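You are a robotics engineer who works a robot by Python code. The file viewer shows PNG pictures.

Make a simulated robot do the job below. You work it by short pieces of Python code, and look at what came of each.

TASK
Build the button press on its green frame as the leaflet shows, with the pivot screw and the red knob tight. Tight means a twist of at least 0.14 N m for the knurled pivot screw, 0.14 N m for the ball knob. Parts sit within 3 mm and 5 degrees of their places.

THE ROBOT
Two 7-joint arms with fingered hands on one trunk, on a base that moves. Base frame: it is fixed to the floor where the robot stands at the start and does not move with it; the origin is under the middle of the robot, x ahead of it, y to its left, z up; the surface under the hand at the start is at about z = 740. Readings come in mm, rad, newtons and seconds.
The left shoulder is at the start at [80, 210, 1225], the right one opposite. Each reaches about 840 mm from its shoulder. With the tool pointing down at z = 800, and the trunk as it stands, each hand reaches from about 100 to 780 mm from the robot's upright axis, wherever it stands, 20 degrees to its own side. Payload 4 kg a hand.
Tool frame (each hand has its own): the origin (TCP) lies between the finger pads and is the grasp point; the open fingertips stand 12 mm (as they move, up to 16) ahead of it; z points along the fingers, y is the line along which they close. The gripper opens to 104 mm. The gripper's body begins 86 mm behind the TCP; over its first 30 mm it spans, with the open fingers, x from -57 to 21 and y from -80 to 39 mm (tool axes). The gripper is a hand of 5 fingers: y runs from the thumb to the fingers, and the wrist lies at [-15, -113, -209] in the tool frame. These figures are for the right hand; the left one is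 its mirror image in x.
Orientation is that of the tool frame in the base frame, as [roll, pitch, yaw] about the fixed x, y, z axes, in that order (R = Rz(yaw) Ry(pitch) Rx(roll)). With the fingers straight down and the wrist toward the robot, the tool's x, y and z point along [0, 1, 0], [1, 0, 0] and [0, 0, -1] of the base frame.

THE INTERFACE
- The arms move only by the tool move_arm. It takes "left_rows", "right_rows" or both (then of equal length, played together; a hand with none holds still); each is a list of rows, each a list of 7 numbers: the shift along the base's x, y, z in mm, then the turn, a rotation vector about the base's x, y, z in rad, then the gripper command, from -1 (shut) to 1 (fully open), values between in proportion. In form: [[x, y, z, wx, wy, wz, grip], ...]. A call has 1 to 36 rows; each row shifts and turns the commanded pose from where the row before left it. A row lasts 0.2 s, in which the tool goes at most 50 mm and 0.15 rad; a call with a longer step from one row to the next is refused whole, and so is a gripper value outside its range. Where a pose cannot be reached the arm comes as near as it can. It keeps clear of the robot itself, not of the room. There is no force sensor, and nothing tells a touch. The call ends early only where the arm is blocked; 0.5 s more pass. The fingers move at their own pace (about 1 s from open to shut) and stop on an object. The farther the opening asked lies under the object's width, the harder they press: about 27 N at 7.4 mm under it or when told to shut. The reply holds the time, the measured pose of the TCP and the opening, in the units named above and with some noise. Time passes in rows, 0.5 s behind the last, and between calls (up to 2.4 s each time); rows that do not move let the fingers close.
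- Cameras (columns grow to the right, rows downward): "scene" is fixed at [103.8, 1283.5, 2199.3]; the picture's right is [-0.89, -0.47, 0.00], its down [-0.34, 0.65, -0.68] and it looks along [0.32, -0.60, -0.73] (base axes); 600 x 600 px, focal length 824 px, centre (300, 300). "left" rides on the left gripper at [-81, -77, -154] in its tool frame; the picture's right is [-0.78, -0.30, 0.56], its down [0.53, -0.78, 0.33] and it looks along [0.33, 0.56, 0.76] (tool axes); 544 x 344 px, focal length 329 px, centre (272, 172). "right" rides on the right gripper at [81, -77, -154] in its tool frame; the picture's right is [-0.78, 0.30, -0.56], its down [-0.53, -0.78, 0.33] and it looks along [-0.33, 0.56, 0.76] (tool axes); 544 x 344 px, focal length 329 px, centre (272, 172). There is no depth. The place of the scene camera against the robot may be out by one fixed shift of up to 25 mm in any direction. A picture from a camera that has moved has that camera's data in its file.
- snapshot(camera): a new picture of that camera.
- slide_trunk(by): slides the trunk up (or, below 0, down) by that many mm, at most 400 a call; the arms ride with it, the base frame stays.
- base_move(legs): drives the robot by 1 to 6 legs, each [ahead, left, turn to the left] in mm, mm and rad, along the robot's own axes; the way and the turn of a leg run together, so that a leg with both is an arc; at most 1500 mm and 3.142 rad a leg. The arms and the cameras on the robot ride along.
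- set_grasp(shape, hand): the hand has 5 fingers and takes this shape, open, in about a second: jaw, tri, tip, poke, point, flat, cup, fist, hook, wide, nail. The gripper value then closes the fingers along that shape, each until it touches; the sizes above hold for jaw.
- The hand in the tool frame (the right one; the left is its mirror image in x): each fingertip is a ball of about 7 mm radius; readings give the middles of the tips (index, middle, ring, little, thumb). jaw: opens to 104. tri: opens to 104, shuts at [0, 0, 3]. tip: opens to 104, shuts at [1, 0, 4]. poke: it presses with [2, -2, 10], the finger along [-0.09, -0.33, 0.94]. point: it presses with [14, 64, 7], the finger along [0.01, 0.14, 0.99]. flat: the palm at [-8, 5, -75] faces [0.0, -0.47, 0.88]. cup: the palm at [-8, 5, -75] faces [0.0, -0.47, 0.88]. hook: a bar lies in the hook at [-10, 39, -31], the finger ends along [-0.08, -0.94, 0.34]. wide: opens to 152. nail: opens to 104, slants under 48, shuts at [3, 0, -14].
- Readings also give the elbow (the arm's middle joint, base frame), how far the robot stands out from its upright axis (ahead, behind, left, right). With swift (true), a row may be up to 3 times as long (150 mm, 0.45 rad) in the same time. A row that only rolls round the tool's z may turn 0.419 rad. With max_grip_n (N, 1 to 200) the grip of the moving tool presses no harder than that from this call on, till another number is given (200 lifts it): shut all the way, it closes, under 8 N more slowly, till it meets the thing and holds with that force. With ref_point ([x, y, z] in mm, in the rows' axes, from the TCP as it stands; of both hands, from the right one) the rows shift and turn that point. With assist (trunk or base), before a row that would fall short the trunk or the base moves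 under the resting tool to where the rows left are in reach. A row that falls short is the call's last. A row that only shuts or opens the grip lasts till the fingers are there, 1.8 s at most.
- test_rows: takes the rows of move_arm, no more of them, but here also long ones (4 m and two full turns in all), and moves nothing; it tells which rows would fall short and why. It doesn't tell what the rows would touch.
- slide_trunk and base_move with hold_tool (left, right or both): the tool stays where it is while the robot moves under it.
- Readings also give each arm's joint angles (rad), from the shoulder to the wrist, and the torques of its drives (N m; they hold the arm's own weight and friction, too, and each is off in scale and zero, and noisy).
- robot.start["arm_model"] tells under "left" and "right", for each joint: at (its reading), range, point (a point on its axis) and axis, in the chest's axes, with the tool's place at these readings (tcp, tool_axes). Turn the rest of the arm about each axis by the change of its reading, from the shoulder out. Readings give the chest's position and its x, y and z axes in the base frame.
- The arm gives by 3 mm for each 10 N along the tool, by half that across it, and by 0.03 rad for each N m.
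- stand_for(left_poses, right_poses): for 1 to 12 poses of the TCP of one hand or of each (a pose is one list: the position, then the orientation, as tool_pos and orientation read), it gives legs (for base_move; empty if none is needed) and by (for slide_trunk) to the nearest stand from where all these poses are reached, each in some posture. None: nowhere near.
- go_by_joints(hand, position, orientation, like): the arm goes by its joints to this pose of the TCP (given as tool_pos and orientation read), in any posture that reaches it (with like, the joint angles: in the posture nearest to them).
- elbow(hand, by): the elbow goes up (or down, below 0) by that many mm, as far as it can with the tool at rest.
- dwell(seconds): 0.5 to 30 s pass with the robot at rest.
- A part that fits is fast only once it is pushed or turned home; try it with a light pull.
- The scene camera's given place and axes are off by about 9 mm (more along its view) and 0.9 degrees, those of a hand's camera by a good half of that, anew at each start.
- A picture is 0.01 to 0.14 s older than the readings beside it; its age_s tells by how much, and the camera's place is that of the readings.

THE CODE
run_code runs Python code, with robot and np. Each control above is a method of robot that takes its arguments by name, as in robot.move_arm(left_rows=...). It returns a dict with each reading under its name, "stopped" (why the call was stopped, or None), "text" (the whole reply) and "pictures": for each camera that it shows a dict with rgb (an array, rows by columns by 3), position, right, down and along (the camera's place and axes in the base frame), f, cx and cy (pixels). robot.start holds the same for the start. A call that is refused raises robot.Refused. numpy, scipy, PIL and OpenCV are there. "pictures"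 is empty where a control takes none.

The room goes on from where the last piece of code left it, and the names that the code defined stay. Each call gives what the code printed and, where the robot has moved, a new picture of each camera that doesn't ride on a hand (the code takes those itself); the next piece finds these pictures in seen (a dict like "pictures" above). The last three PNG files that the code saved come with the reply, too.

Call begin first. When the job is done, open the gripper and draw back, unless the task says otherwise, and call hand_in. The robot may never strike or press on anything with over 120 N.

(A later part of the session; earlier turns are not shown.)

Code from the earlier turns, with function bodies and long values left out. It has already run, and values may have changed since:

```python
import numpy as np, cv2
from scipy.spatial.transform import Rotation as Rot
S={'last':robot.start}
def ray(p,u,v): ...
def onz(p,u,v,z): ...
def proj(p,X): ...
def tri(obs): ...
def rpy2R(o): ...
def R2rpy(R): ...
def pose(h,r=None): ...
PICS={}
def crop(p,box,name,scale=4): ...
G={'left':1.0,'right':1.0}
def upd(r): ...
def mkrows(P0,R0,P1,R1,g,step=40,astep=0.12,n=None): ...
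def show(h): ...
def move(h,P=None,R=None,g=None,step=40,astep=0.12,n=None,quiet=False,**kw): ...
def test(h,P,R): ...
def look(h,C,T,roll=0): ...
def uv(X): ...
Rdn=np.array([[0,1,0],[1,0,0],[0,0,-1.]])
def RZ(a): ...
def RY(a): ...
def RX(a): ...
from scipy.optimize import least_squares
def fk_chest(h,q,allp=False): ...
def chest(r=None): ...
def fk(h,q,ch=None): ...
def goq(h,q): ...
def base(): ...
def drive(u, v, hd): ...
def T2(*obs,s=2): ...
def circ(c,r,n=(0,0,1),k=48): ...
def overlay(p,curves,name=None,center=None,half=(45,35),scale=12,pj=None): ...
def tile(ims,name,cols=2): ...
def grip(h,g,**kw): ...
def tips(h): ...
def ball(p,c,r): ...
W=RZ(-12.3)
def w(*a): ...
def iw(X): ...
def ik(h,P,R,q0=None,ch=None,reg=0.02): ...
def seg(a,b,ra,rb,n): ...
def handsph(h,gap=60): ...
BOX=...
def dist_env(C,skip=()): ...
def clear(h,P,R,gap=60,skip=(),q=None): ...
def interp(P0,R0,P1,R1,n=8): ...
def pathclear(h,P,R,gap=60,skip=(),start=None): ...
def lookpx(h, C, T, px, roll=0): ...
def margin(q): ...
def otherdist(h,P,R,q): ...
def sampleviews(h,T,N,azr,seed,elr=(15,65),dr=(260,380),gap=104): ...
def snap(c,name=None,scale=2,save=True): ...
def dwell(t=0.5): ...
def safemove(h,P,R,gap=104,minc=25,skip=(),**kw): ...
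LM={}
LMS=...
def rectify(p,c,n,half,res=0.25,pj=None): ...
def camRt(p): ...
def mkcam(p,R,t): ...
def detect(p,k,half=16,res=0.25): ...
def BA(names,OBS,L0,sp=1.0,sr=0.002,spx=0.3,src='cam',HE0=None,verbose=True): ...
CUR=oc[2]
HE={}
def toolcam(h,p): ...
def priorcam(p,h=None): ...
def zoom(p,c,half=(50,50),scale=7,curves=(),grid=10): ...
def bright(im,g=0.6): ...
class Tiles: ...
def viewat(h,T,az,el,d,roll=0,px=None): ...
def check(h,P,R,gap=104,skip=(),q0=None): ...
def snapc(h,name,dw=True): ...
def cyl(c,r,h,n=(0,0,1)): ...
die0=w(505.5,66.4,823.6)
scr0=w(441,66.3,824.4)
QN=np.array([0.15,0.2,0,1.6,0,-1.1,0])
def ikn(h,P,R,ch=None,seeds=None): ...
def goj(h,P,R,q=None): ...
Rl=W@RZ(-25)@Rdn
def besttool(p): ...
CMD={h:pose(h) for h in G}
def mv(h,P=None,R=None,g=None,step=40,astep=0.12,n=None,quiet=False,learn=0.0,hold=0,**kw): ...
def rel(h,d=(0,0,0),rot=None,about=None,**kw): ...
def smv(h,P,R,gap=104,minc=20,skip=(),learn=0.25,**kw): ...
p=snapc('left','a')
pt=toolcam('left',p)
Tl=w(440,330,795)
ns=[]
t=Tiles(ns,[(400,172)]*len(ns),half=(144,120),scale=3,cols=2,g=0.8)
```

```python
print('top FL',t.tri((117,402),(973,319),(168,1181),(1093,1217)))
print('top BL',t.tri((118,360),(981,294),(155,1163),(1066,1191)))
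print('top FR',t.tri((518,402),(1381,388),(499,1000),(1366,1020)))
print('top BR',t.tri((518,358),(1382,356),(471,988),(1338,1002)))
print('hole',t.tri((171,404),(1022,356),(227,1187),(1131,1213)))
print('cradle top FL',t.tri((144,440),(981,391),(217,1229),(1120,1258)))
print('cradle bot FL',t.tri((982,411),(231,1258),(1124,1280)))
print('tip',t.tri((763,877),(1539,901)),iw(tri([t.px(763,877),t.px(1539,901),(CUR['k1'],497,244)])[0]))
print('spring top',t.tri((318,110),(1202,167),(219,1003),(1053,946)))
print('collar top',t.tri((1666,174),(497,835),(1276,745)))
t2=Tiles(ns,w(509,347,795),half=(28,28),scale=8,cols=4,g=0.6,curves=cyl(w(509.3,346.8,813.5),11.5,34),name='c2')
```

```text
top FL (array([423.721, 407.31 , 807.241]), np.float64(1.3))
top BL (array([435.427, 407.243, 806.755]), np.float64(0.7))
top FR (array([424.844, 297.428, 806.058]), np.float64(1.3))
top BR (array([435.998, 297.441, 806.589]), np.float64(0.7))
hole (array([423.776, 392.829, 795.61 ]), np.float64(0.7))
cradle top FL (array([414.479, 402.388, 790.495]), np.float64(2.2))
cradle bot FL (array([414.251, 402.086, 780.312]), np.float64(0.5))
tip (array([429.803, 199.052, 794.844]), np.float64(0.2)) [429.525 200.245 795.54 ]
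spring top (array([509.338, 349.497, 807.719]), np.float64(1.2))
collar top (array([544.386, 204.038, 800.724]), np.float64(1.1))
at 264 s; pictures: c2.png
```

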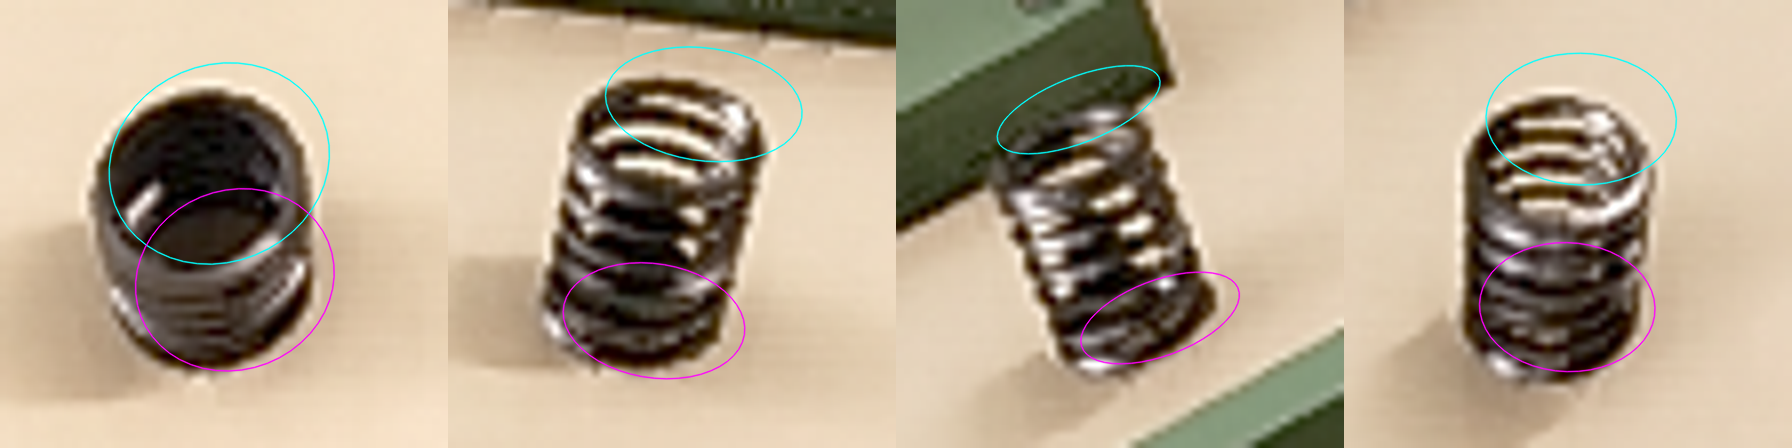

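```python
LMS['pivot']=(4.2,tuple(w(-1,0,0)),-1)
LMON=['die','guide','FL','FR','BR','w1','w2','pivot']
def refine(p,keys=None,verbose=True,sp=0.55,sr=0.001):
    obs=[]
    for k in (keys or LMON):
        if (LM[k]-p['position'])@p['along']<30:continue
        u=proj(p,LM[k])
        if not(8<u[0]<536 and 8<u[1]<336):continue
        d=detect(p,k,half=LMS[k][0]*0.5+3.5)
        if d and np.linalg.norm(d[0]-u)<4.5:obs.append((k,d[0],0.15 if k in('die','w1','w2','pivot') else 0.25))
    R0,t0=camRt(p)
    def cam(x):return mkcam(p,Rot.from_rotvec(x[3:]*sr).as_matrix()@R0,t0+x[:3]*sp)
    def f(x):
        c=cam(x);e=np.array([(proj(c,LM[k])-u)/s for k,u,s in obs]).reshape(-1,2)
        n2=(e**2).sum(1,keepdims=True)/6+1e-12
        return np.r_[(e*np.sqrt(np.log1p(n2)/n2)).ravel(),x]
    if not obs:
        if verbose:print('no landmarks')
        return p
    x=least_squares(lambda x:np.r_[np.array([(proj(cam(x),LM[k])-u)/0.5 for k,u,s in obs]).ravel(),x],np.zeros(6),loss='soft_l1').x
    x=least_squares(f,x).x;c=cam(x)
    if verbose:print('loc',{k:round(float(np.linalg.norm(proj(c,LM[k])-u)),2) for k,u,s in obs},x.round(1))
    return c
def loc(h,name,keys=None,dw=True,verbose=True):
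    p=refine(snapc(h,name,dw),keys,verbose);CUR[name]=p;return p
for n in ['lv1','lv2','lv3','cr15','cl32']:CUR[n]=refine(priorcam(PICS[n]))
t=Tiles(['cr10','cr23','cr7','cl21','cl38','cl49'],LM['guide']-[0,0,25],half=(45,45),scale=6,cols=3,g=0.6,curves=cyl(LM['guide'],17,45)+[circ(LM['guide'],8.2)],name='c2')
rel('left',(0,0,130),learn=0.3)
goj('left',w(420,560,1000),W@RY(-10)@Rdn);CMD['left']=pose('left');CMD['right']=pose('right')
upd(robot.set_grasp(shape='tip',hand='right'))
for g in [1,0,-0.45,-1,0]:
    grip('right',g);print(g,S['last']['right_finger_gap'],S['last']['right_fingertips'])
snap('right','a');
```

```text
loc {'die': 0.03, 'FR': 0.25, 'w1': 0.06, 'w2': 0.05} [-0.1 -0.5  0.1 -0.7  0.3  0. ]
loc {'die': 0.07, 'w2': 0.03} [-0.4 -1.1  0.1 -0.5  0.1 -0.9]
loc {'die': 0.05, 'FR': 0.3, 'w1': 0.06, 'w2': 0.03} [-0.6 -1.2  0.6 -0.3 -0.2 -1.2]
loc {'die': 0.15, 'guide': 0.17, 'FL': 0.12, 'FR': 0.21, 'BR': 0.32, 'w1': 0.01, 'w2': 0.11, 'pivot': 0.17} [ 0.6  0.3  0.   0.3  0.2 -0.8]
loc {'die': 0.01, 'guide': 0.04, 'FL': 0.13, 'FR': 0.24, 'w1': 0.09, 'w2': 0.11, 'pivot': 0.07} [ 0.4  0.2 -0.2 -0.5  0.6  0.4]
left [412.  472.8 993.6] err [-1.3  1.6 -1.1] [-2.  1. -4.] gap 68.2 q [-1.68 -0.8   1.57  1.98  1.28 -1.09  0.22]
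left pos [531.1, 458.1, 999.6] ori [2.966, -0.002, 1.354] gap 68.2 q [-0.042, 0.028, 0.225, 2.279, 0.131, -1.492, -0.141] t 269.2
1 101.6 [[0.1, 55.7, 2.7], [-9.2, -3.1, -46.9], [-25.4, -8.4, -55.1], [-35.4, -9.3, -60.8], [0.1, -59.8, 2.3]]
0 52.8 [[0.6, 32.8, 4.0], [-9.2, -3.1, -46.9], [-24.9, -7.3, -55.5], [-36.0, -8.6, -61.9], [-0.2, -33.5, 3.7]]
-0.45 29.1 [[-0.7, 20.1, 3.7], [-9.2, -3.1, -46.9], [-24.4, -6.4, -56.1], [-37.4, -7.7, -61.5], [0.5, -20.8, 2.8]]
-1 0.0 [[3.1, 3.2, 3.8], [-8.4, -3.3, -49.1], [-24.4, -6.4, -56.1], [-35.4, -7.4, -62.9], [-0.5, -5.9, 2.4]]
0 50.9 [[0.4, 32.2, 3.1], [-9.3, -4.6, -46.4], [-24.5, -7.6, -55.1], [-35.9, -8.3, -62.4], [-1.1, -34.5, 3.8]]
at 276 s; pictures: scene, c2.png, a.png
```

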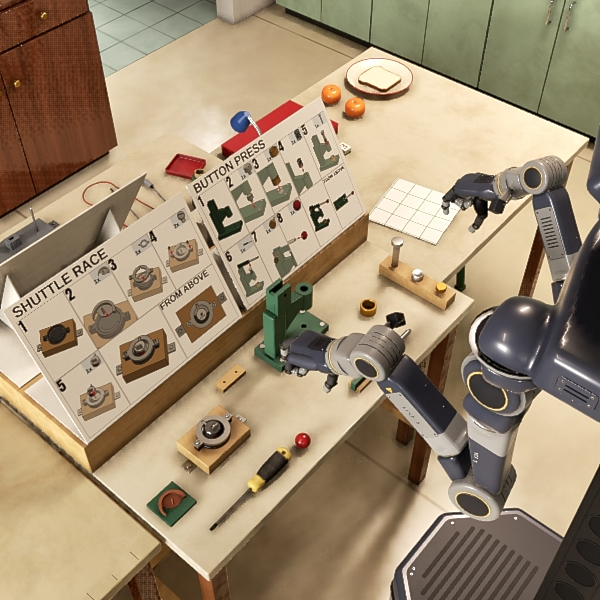

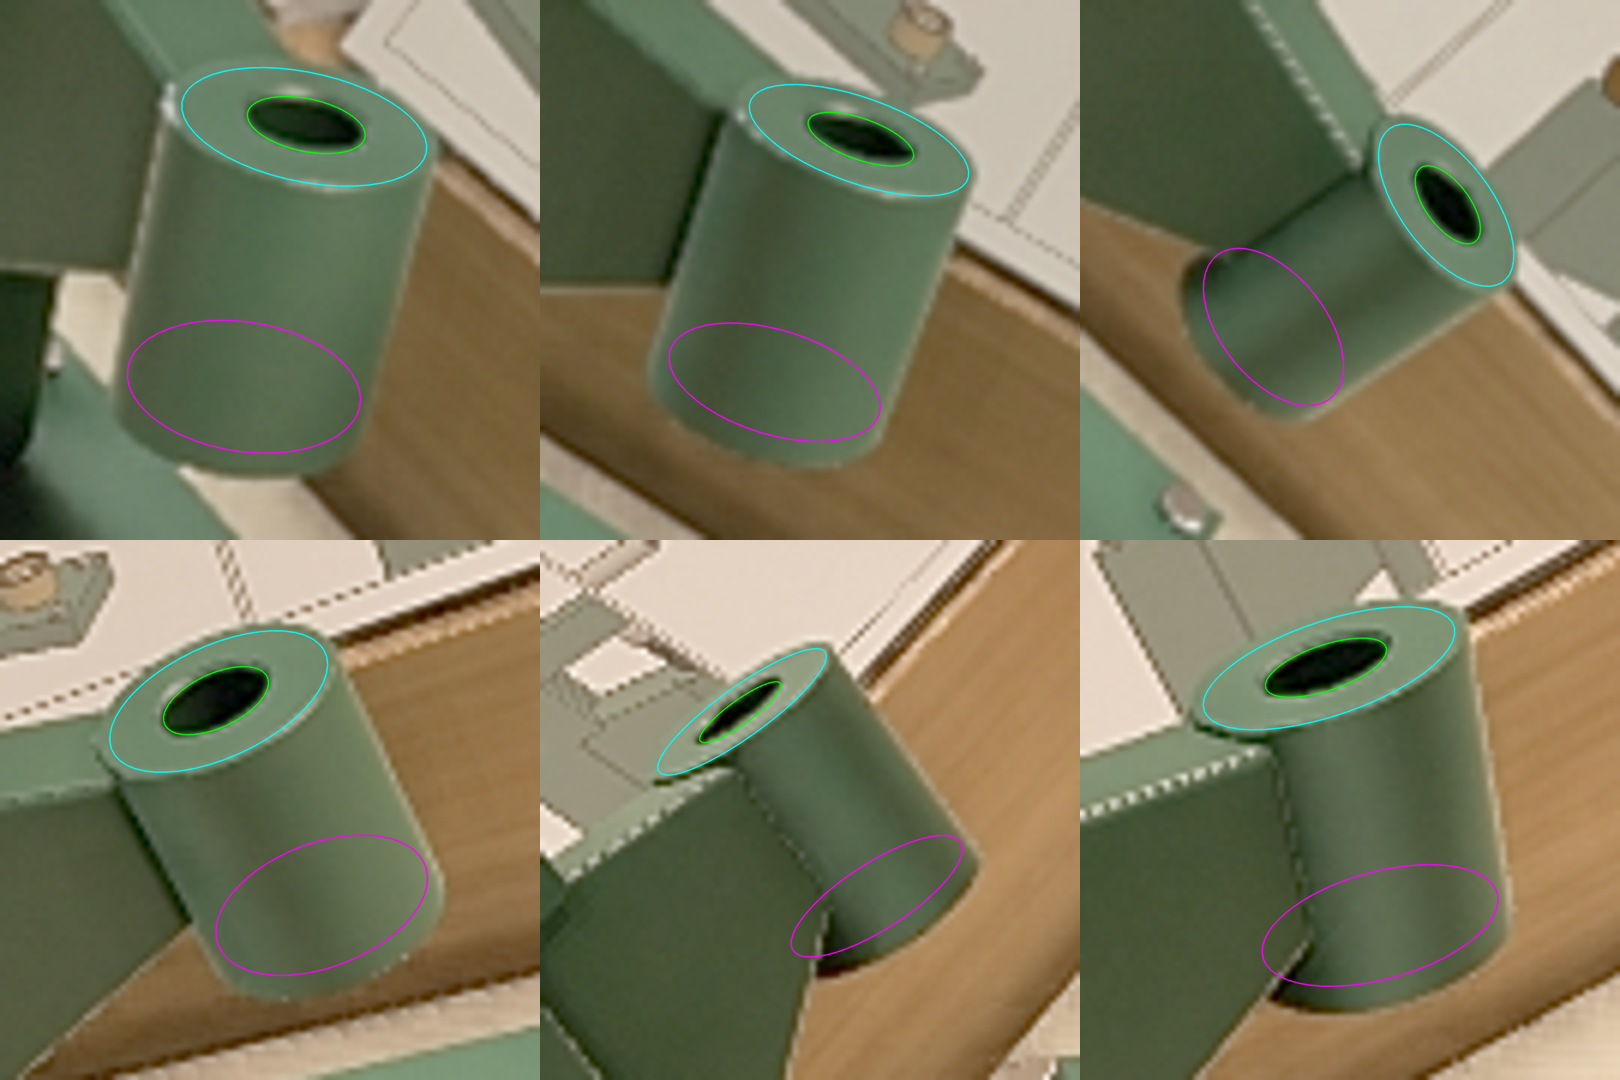

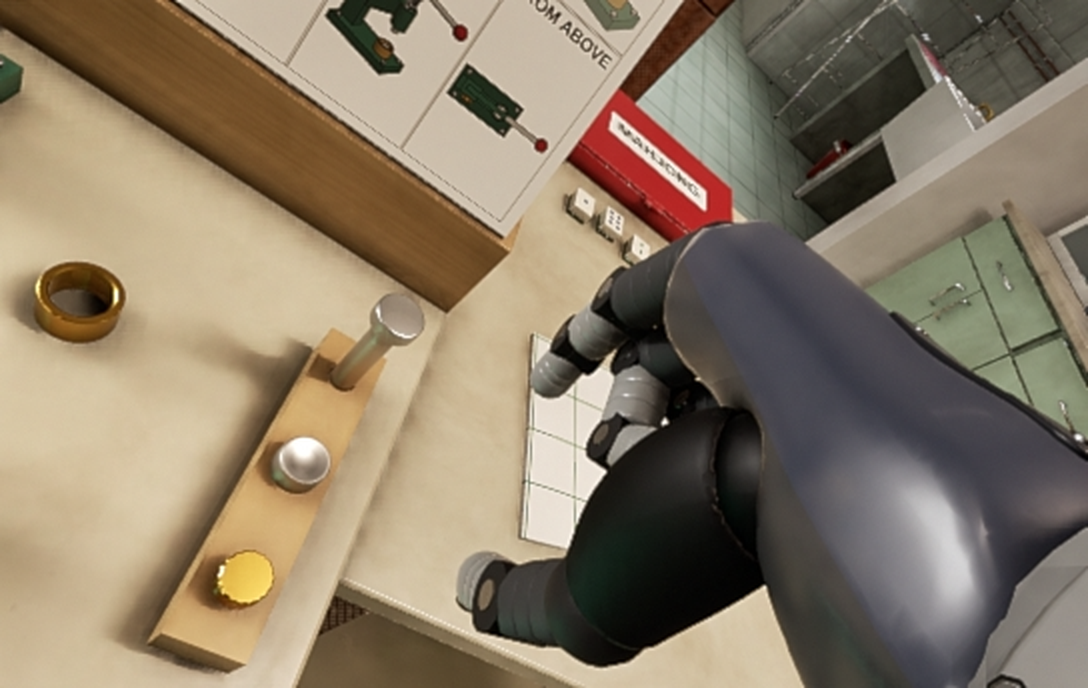

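```python
def Rg(h,psi,tau):
    ps,ta=np.radians([psi,tau]);z=np.array([np.sin(ta)*np.cos(ps),np.sin(ta)*np.sin(ps),-np.cos(ta)])
    y=np.array([np.sin(ps),-np.cos(ps),0])*(1 if h=='right' else -1)
    return W@np.stack([np.cross(y,z),y,z],1)
del BOX['col']
BOX.update(guide=([596.5,328.5,870],[633.5,365.5,919.5]),web=([605,360,850],[625,410,916]),column=([598,406,799],[632,462,925]),frame=([575,308,776],[655,465,804]),
 rack=([410,46,776],[600,86,810]),screw=([428,53,809],[454,79,825]),collar=([525,185,776],[563,223,802]),clutter=([413,195,776],[446,410,807]))
for psi in [30,45,60]:
    R=Rg('right',psi,45);print('psi',psi)
    q=check('right',w(505.5,66.4,817.6)-3.3*R[:,2],R,gap=52,skip=('rack',))
for psi in [30,45,60,75]:
  for dz in [0,22]:
    R=Rg('right',psi,45);print('psi',psi,end=' ')
    q=check('right',LM['die']+[0,0,8+dz]-3.3*R[:,2],R,gap=40,skip=('frame',))
```

```text
psi 30
[503.  65. 820.] ik 0.0 0.0 [ 0.27 -0.15 -0.1   1.58 -0.25 -0.48  1.31] mg 0.98 (7.7, 'screw') path (7.7, 'screw') other 288
psi 45
[504.  65. 820.] ik 0.0 0.0 [ 0.34 -0.1   0.01  1.54  0.51 -0.56  0.4 ] mg 1.02 (5.1, 'screw') path (5.1, 'screw') other 285
psi 60
[504.  64. 820.] ik 0.0 0.0 [ 0.32  0.01  0.18  1.44  0.84 -0.83 -0.08] mg 1.12 (2.5, 'screw') path (2.5, 'screw') other 292
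psi 30 [613. 346. 810.] ik 0.0 0.0 [-0.47  0.51 -0.3   0.83 -0.86 -0.96  2.48] mg 0.52 (18.3, 'table') path (18.3, 'table') other 139
psi 30 [613. 346. 832.] ik 0.0 0.0 [-0.48  0.5  -0.27  0.92 -0.83 -1.    2.39] mg 0.61 (10.6, 'web') path (10.6, 'web') other 137
psi 45 [613. 346. 810.] ik 0.0 0.0 [-0.47  0.4  -0.08  0.97 -0.79 -0.65  2.08] mg 0.92 (18.3, 'table') path (18.3, 'table') other 164
psi 45 [613. 346. 832.] ik 0.0 0.0 [-0.48  0.39 -0.05  1.05 -0.73 -0.7   1.99] mg 1.02 (14.9, 'web') path (14.9, 'web') other 162
psi 60 [614. 345. 810.] ik 0.0 0.0 [-0.48  0.37  0.15  1.01 -0.3  -0.42  1.32] mg 0.97 (18.3, 'table') path (18.3, 'table') other 188
psi 60 [614. 345. 832.] ik 0.0 0.0 [-0.38  0.36 -0.01  1.09 -0.27 -0.5   1.36] mg 1.05 (13.6, 'guide') path (13.6, 'guide') other 185
psi 75 [614. 345. 810.] ik 0.0 0.0 [-0.33  0.42  0.13  0.94  0.45 -0.46  0.42] mg 0.91 (18.3, 'table') path (18.3, 'table') other 212
psi 75 [614. 345. 832.] ik 0.0 0.0 [-0.29  0.41  0.05  1.03  0.39 -0.52  0.52] mg 0.99 (12.8, 'guide') path (12.8, 'guide') other 210
at 276 s; pictures: none, as the robot has not moved
```

```python
grip('right',-0.12)
Rd=Rg('right',35,45)
Pd=w(505.5,66.4,817.6)-3.3*Rd[:,2]
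smv('right',Pd+w(-30,-20,90),Rd,gap=46)
mv('right',Pd+w(0,0,25),Rd,step=20,hold=1,learn=0.4)
p=snapc('right','a');P,R=besttool(p);print(iw(P-CMD['right'][0]))
tp=tips('right')@R.T+P
overlay(p,cyl(die0,14,14)+[ball(p,tp[0],7),ball(p,tp[4],7)]+cyl(scr0,12,11),'c1',half=(120,110),scale=4);
```

```text
right [474.1  46.5 910.4] err [0.5 1.4 0.5] [-2.  0. -2.] gap 46.2 q [ 0.29 -0.21  0.04  1.93  0.15 -0.76  0.85]
right [503.9  65.1 845.4] err [0.3 0.1 0.5] [-4. -1. -2.] gap 46.2 q [ 0.28 -0.15 -0.04  1.67  0.04 -0.55  0.98]
[ 0.164 -1.253  0.015]
at 281 s; pictures: scene, c1.png
```

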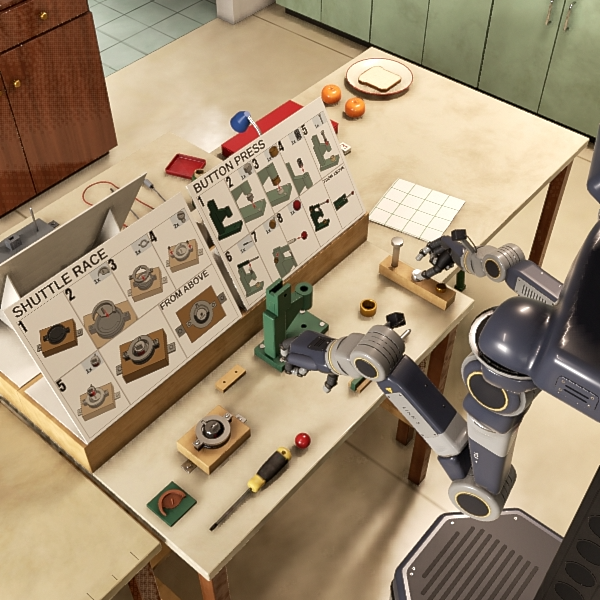

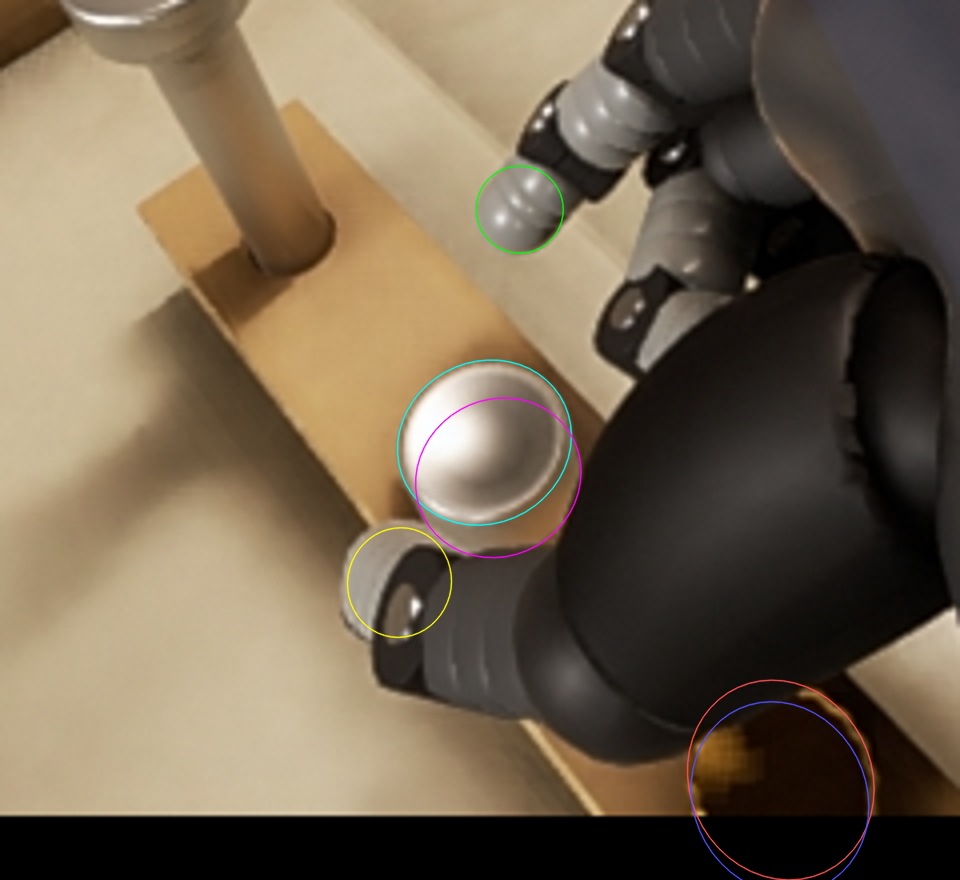

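```python
mv('right',Pd+w(0,0.5,0.5),Rd,step=7,hold=1)
p=snapc('right','a');P,R=besttool(p);print(iw(P-CMD['right'][0]))
tp=tips('right')@R.T+P
i1=overlay(p,cyl(die0,14,14)+[ball(p,tp[0],7),ball(p,tp[4],7)],half=(70,75),scale=6);
grip('right',-1,max_grip_n=12)
print(S['last']['right_finger_gap'],tips('right')[[0,4]])
p=snapc('right','b');P,R=besttool(p);print(iw(P-CMD['right'][0]))
tp=tips('right')@R.T+P
i2=overlay(p,cyl(die0,14,14)+[ball(p,tp[0],7),ball(p,tp[4],7)],half=(70,75),scale=6);
tile([i1,i2],'c1')
```

```text
right [503.   65.8 820.6] err [-0.6  0.2  0.2] [-4.  0.  1.] gap 46.2 q [ 0.28 -0.15 -0.04  1.59  0.03 -0.47  0.98]
[-1.725  0.227 -0.096]
31.8 [[ -0.1  24.7   4.1]
 [  1.6 -21.5   2.4]]
[-1.525 -0.358  0.833]
at 285 s; pictures: scene, c1.png
```

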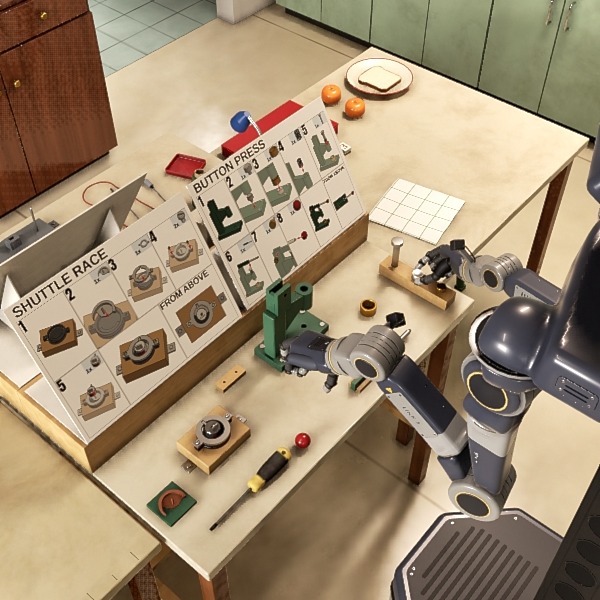

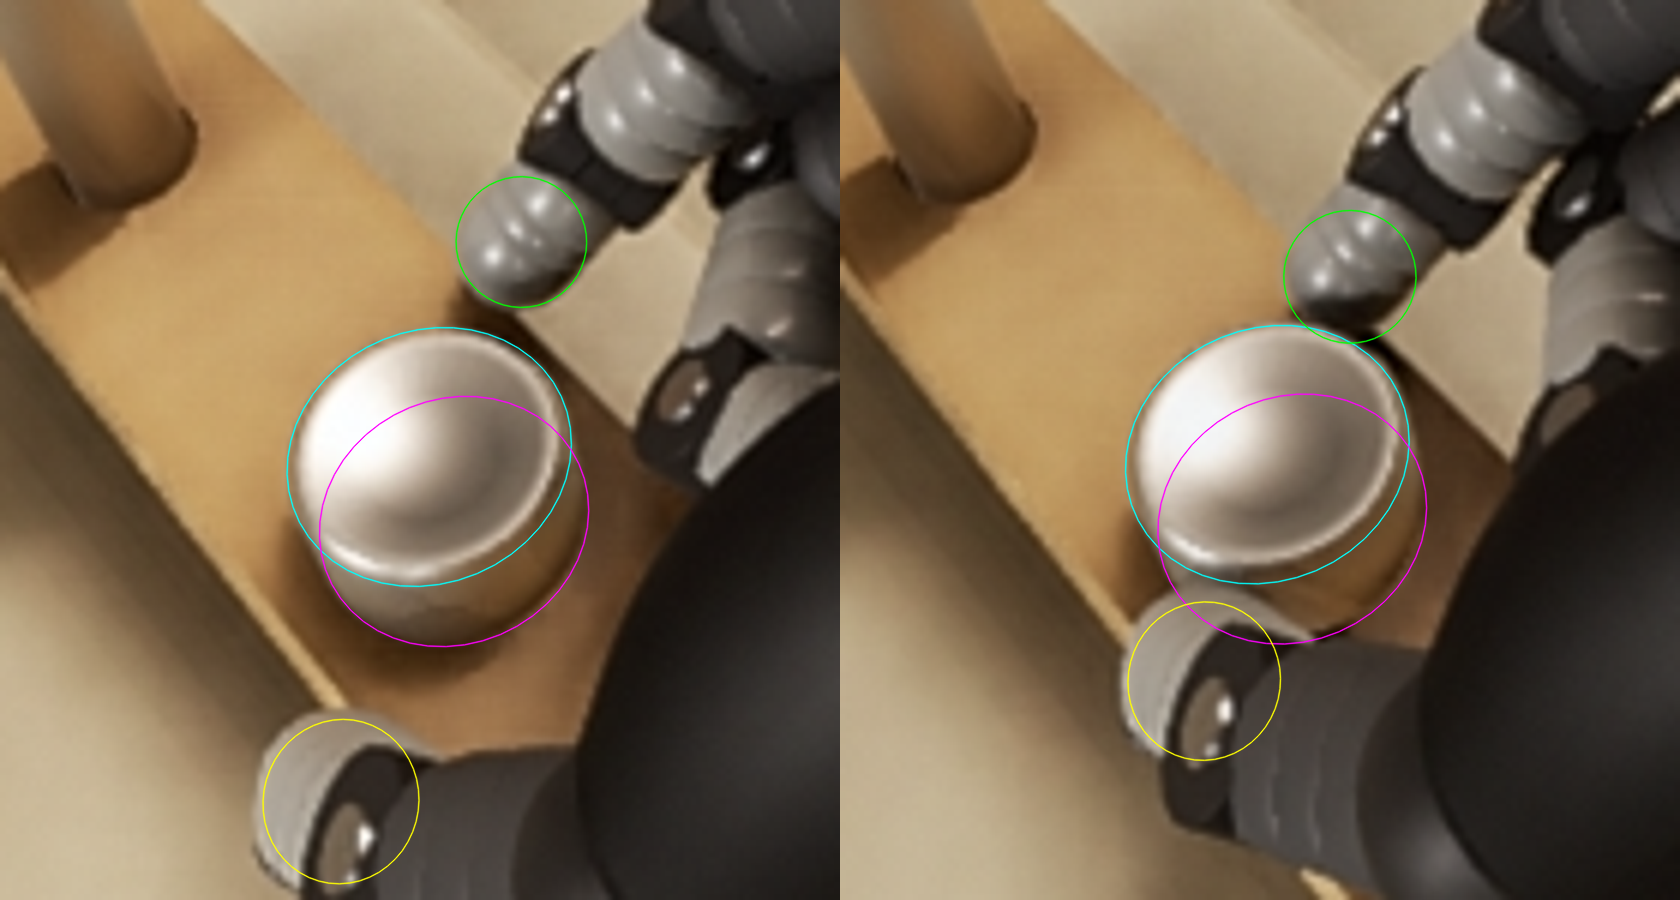

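```python
dwell(1.0);print(S['last']['right_finger_gap'],tips('right'))
grip('right',-1);print(S['last']['right_finger_gap'],tips('right')[[0,4]])
p=snapc('right','b');P,R=besttool(p);print(iw(P-CMD['right'][0]))
tp=tips('right')@R.T+P;print(iw(tp),iw(die0))
i2=overlay(p,cyl(die0,14,14)+[ball(p,tp[0],7),ball(p,tp[4],7)],'c1',half=(70,75),scale=6);
```

```text
30.1 [[ -0.1  24.7   4.1]
 [ -9.3  -1.6 -59.1]
 [-25.1  -3.9 -66.3]
 [-36.1  -6.4 -70.2]
 [  1.6 -21.5   2.4]]
30.7 [[ -0.1  24.7   4.1]
 [  1.6 -21.5   2.4]]
[-1.615 -0.56   0.93 ]
[[518.409  46.328 818.52 ]
 [461.367  38.915 856.754]
 [446.706  31.468 850.722]
 [436.631  27.466 845.729]
 [492.009  84.258 820.668]] [505.5  66.4 823.6]
at 287 s; pictures: scene, c1.png
```

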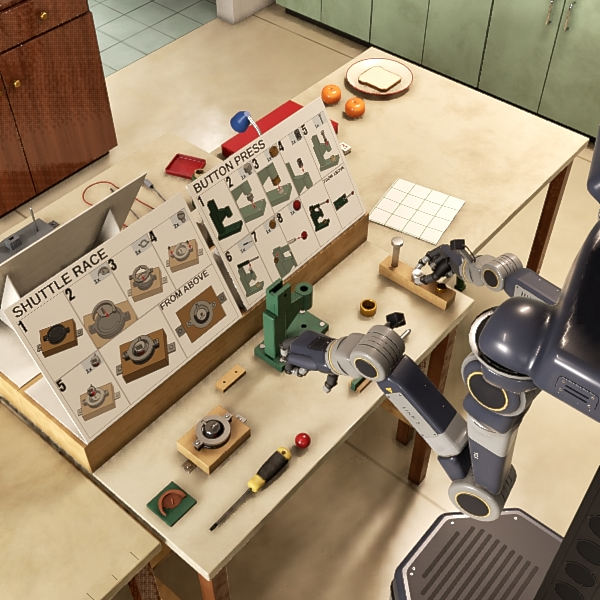

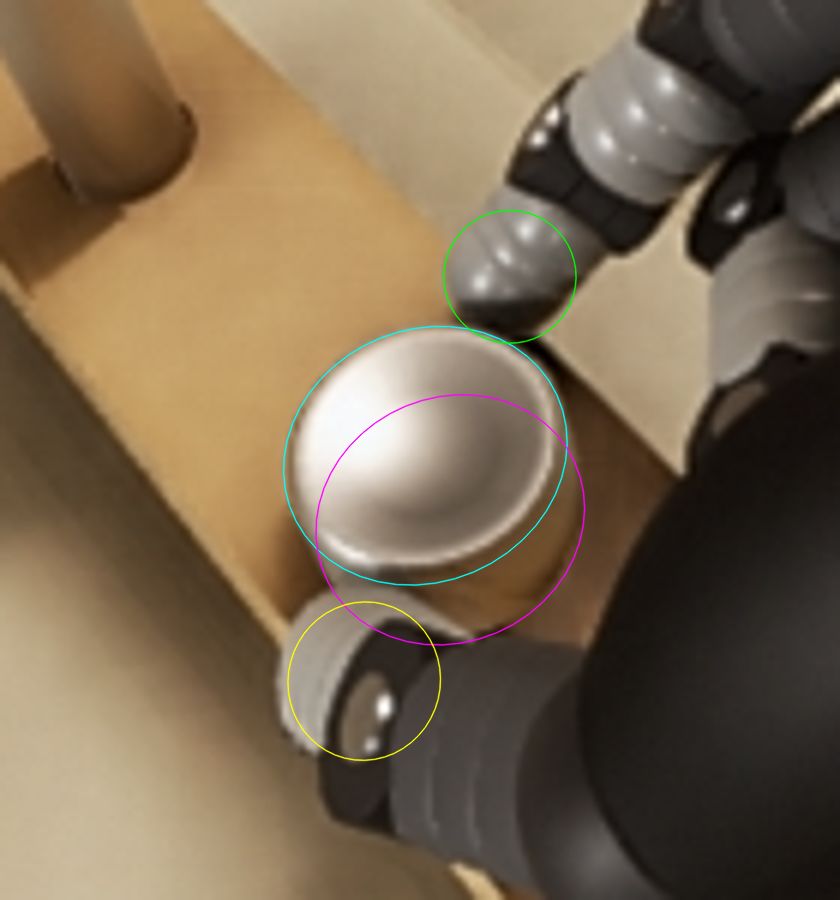

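```python
ims=[]
for dz in [1.5,1.5]:
    rel('right',(0,0,dz),hold=2)
    p=snapc('right','b');P,R=besttool(p);print(iw(P-CMD['right'][0]),S['last']['right_finger_gap'],tips('right')[[0,4]])
    tp=tips('right')@R.T+P
    ims.append(overlay(p,cyl(die0,14,14)+[ball(p,tp[0],7),ball(p,tp[4],7)],center=proj(p,P),half=(70,75),scale=6))
tile(ims,'c1')
```

```text
right [502.9  65.3 821.1] err [-0.7 -0.2 -0.8] [-5.  1. -3.] gap 30.7 q [ 0.28 -0.15 -0.04  1.6   0.03 -0.47  0.98]
[-1.415 -0.403 -0.162] 30.6 [[ -0.1  24.7   4.1]
 [  1.6 -21.5   2.4]]
right [502.1  65.  822.7] err [-1.5 -0.5 -0.7] [1. 3. 5.] gap 28.1 q [ 0.27 -0.15 -0.04  1.6   0.05 -0.48  0.96]
[-1.905 -0.094 -0.825] 28.1 [[ -0.3  21.6   2. ]
 [  1.1 -16.4   1.7]]
at 290 s; pictures: scene, c1.png
```

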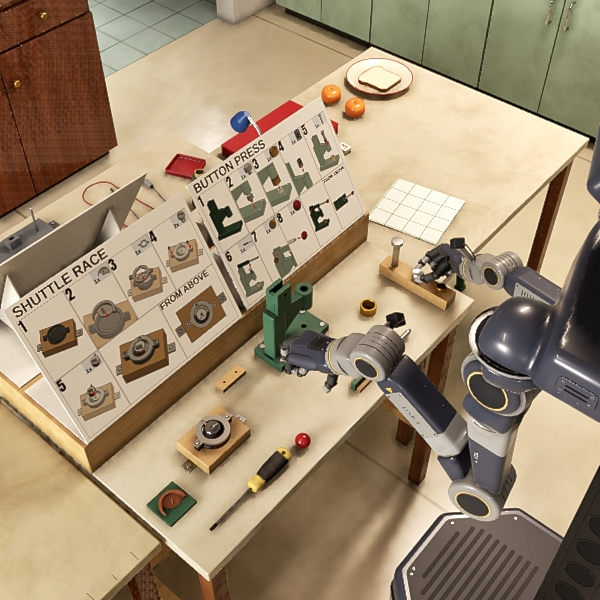

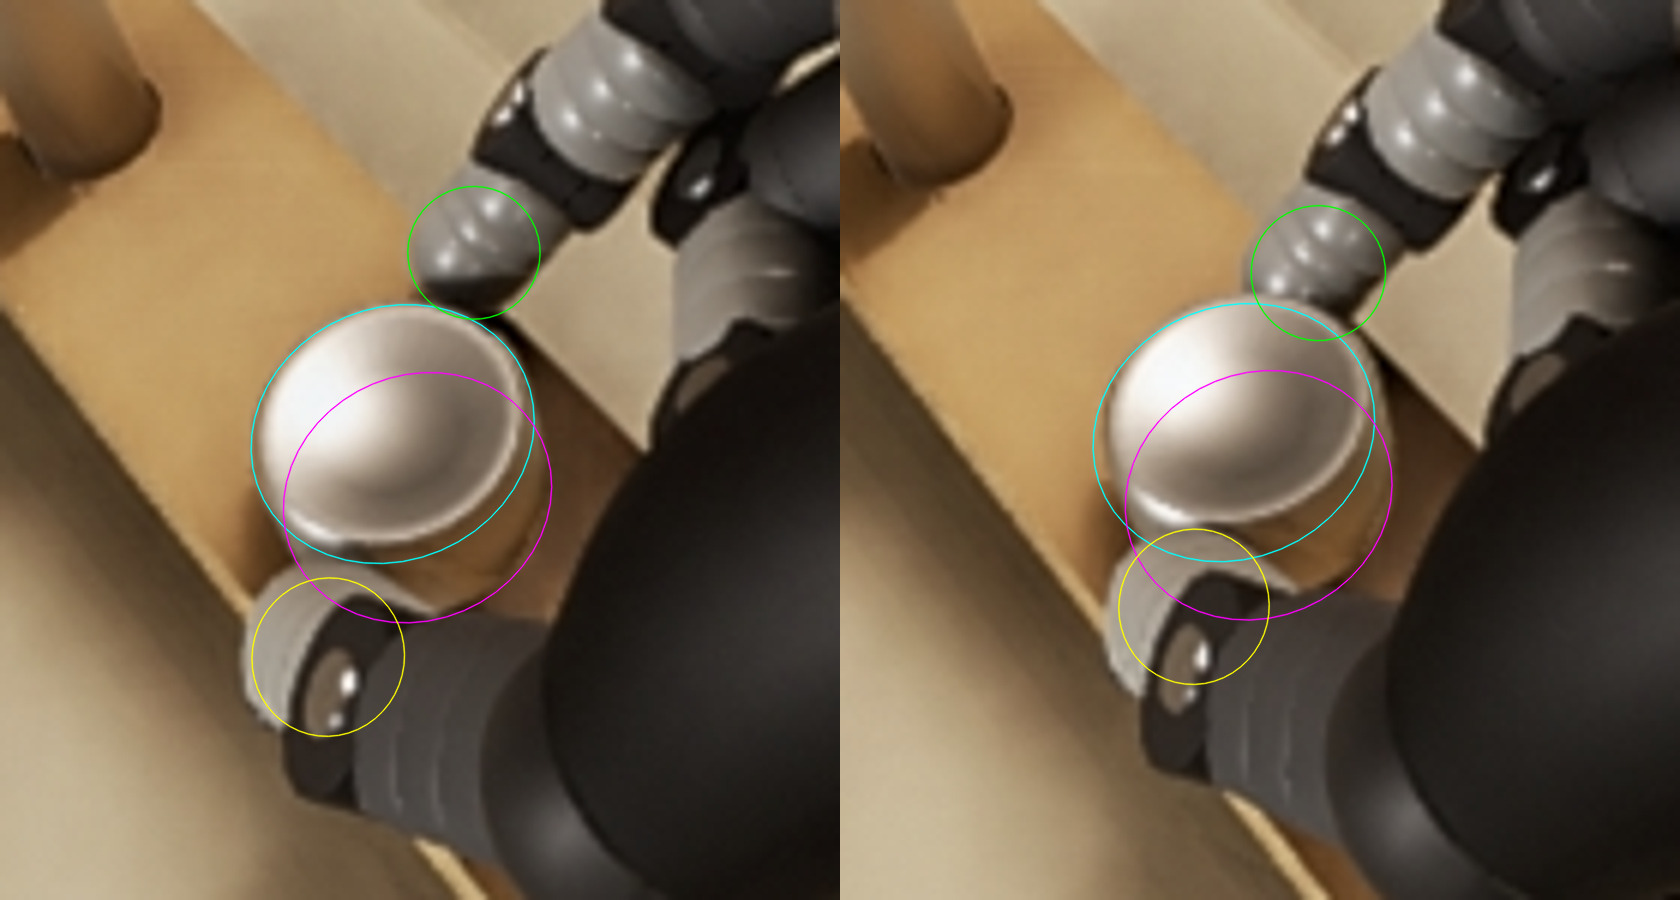

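```python
rel('right',(0,0,-1.5),hold=1)
grip('right',-0.2)
def findview(h,T,azr,elr,dr,N=150,gap=70,minc=20,seed=0,k=8,mino=40,pxr=((110,210),(90,250))):
    rng=np.random.default_rng(seed);out=[]
    for i in range(N):
        az,el,d,roll=rng.uniform(*azr),rng.uniform(*elr),rng.uniform(*dr),rng.uniform(-1.3,1.3)
        px=(rng.uniform(*pxr[0]),rng.uniform(*pxr[1]))
        if h=='left':px=(544-px[0],px[1])
        P,R=viewat(h,T,az,el,d,roll,px)
        if clear(h,P,R,gap)[0]<minc:continue
        q,e1,e2=ikn(h,P,R,seeds=[QN])
        if e1>1 or e2>0.01 or margin(q)<0.2:continue
        c=clear(h,P,R,gap,q=q)
        if c[0]<minc:continue
        od=otherdist(h,P,R,q)
        if od<mino:continue
        out.append((P,R,q,(az,el,d,roll),c,od,px))
    out.sort(key=lambda v:v[3][1]/10+v[3][2]/60-min(margin(v[2]),0.5)*2)
    for i,v in enumerate(out[:k]):print(i,np.round(v[3],1),iw(v[0]).round(),v[2].round(2),v[4],round(v[5]),np.round(v[6]))
    return out
vv=findview('left',die0,(50,120),(8,30),(230,330),N=400)
```

```text
right [501.5  66.1 822.5] err [-2.   0.5  0.6] [1. 3. 5.] gap 28.0 q [ 0.27 -0.15 -0.04  1.6   0.05 -0.48  0.96]
0 [ 66.7   8.1 233.3   1.3] [569. 162. 879.] [-0.37  0.5  -0.11  0.75  1.95 -0.71 -2.7 ] (27.5, 'clutter') 82 [409.  97.]
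1 [ 57.1  13.8 239.9   1.1] [547. 163. 888.] [-0.37  0.38 -0.17  0.95  2.   -0.54 -2.5 ] (45.1, 'ram') 68 [433. 146.]
2 [ 60.4   9.9 303.7   0.9] [500. 195. 854.] [-0.24  0.34 -0.16  0.94  1.73 -0.87 -2.18] (23.7, 'collar') 58 [345. 172.]
3 [ 71.8  11.8 294.3   0.8] [548. 198. 870.] [-0.25  0.59 -0.02  0.56  1.81 -1.09 -2.27] (26.1, 'collar') 106 [405. 168.]
4 [ 65.1  18.5 257.8   1. ] [543. 153. 902.] [-0.33  0.52 -0.13  0.82  1.78 -0.85 -2.26] (49.8, 'ram') 61 [428. 194.]
5 [ 62.3  19.5 252.    0.4] [538. 148. 875.] [-0.39  0.57 -0.03  0.53  2.11 -0.91 -2.1 ] (29.3, 'collar') 61 [403. 249.]
6 [ 65.4   9.1 312.3   1.2] [489. 193. 916.] [-0.21  0.37 -0.14  0.96  1.84 -1.14 -2.56] (50.7, 'clutter') 43 [421. 228.]
7 [ 56.5  20.7 249.7   0.8] [517. 128. 890.] [-0.36  0.5  -0.2   0.81  1.9  -0.76 -2.13] (38.9, 'ram') 47 [385. 248.]
at 292 s; pictures: scene
```

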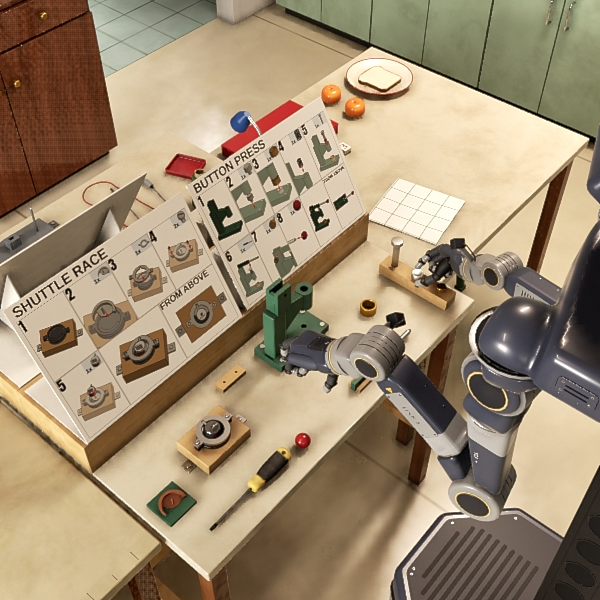

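```python
def fullpath(h,way,gap=70,skip=(),n=6):
    P0,R0=pose(h);q=np.array(S['last'][h+'_joint angles']);worst=(999,'');od=999;mg=9
    for P,R in way:
        for p,r in interp(P0,R0,np.array(P,float),R,n):
            q,e1,e2=ik(h,p,r,q);worst=min(worst,clear(h,p,r,gap,skip,q));od=min(od,otherdist(h,p,r,q));mg=min(mg,margin(q))
        P0,R0=np.array(P,float),R
    print('fullpath',worst,'other %.0f margin %.2f'%(od,mg),q.round(2));return worst[0],od
P,R=vv[2][:2]
way=[(w(450,300,980),R),(P+[0,0,15],R)]
c,od=fullpath('left',way)
if c>20 and od>30:
    for P_,R_ in way:smv('left',P_,R_,gap=70)
    p=snapc('left','a')
    overlay(p,cyl(die0,14,14),'c1',half=(90,70),scale=7)
```

```text
fullpath (35.4, 'collar') other 66 margin 0.31 [-0.39  0.33  0.07  1.01  1.59 -0.92 -2.11]
left [449.8 298.4 980.4] err [-0.2 -1.6  0.4] [-2.  0. -3.] gap 68.2 q [-0.2   0.1   0.14  1.65  1.38 -1.22 -1.67]
left [497.1 196.2 870.3] err [-2.8  1.6  1.1] [-0.  2. -1.] gap 68.2 q [-0.38  0.31  0.06  1.04  1.59 -0.91 -2.09]
at 298 s; pictures: scene, c1.png
```

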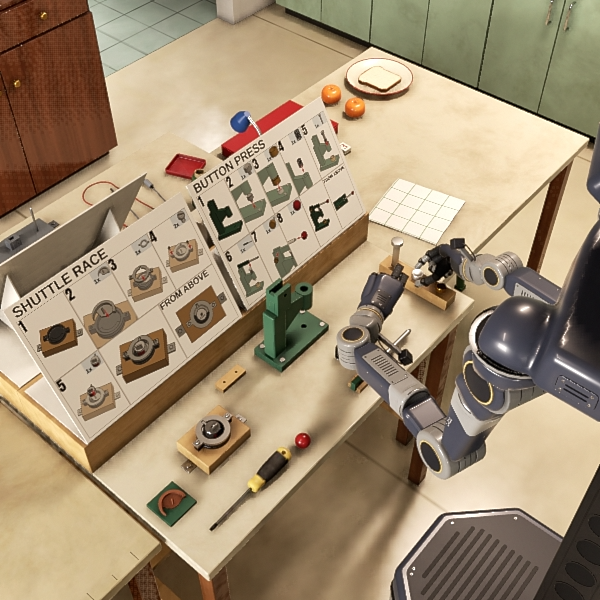

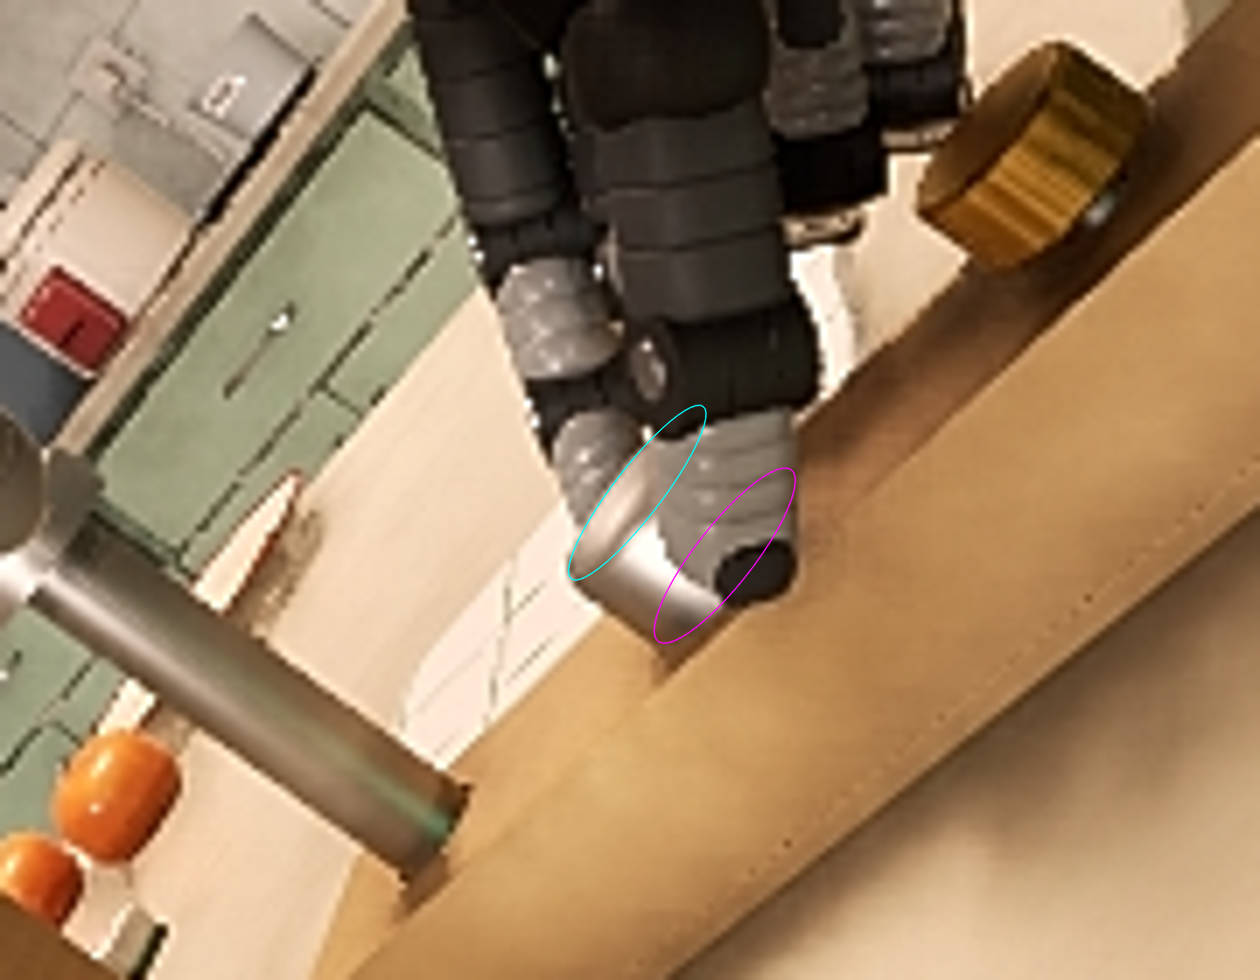

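```python
p=snapc('right','b');P,R=besttool(p);print(iw(P),iw(Pd))
rel('right',iw(Pd+w(0,0,1.2)-P),hold=1)
p=snapc('right','b');P,R=besttool(p);print(iw(P),tips('right')[[0,4]])
ims=[overlay(snapc('left','a',dw=False),cyl(die0,14,14),half=(40,40),scale=8),overlay(p,cyl(die0,14,14),half=(40,40),scale=8)]
grip('right',-1,max_grip_n=8);dwell(1.5)
p=snapc('right','b');P,R=besttool(p);print(iw(P),S['last']['right_finger_gap'],tips('right')[[0,4]])
ims+=[overlay(snapc('left','a',dw=False),cyl(die0,14,14),half=(40,40),scale=8),overlay(p,cyl(die0,14,14),half=(40,40),scale=8)]
tile(ims,'c1')
```

```text
[501.849  65.062 821.86 ] [503.589  65.062 819.933]
right [503.2  63.8 820.4] err [-2.2 -1.8 -0.8] [1. 3. 5.] gap 41.9 q [ 0.27 -0.15 -0.04  1.59  0.05 -0.48  0.96]
[503.289  64.035 820.466] [[  0.3  27.    3.7]
 [  0.1 -27.4   3.3]]
[502.948  64.608 821.389] 27.7 [[ -0.2  19.3   4.3]
 [  1.1 -19.3   2. ]]
at 303 s; pictures: scene, c1.png
```

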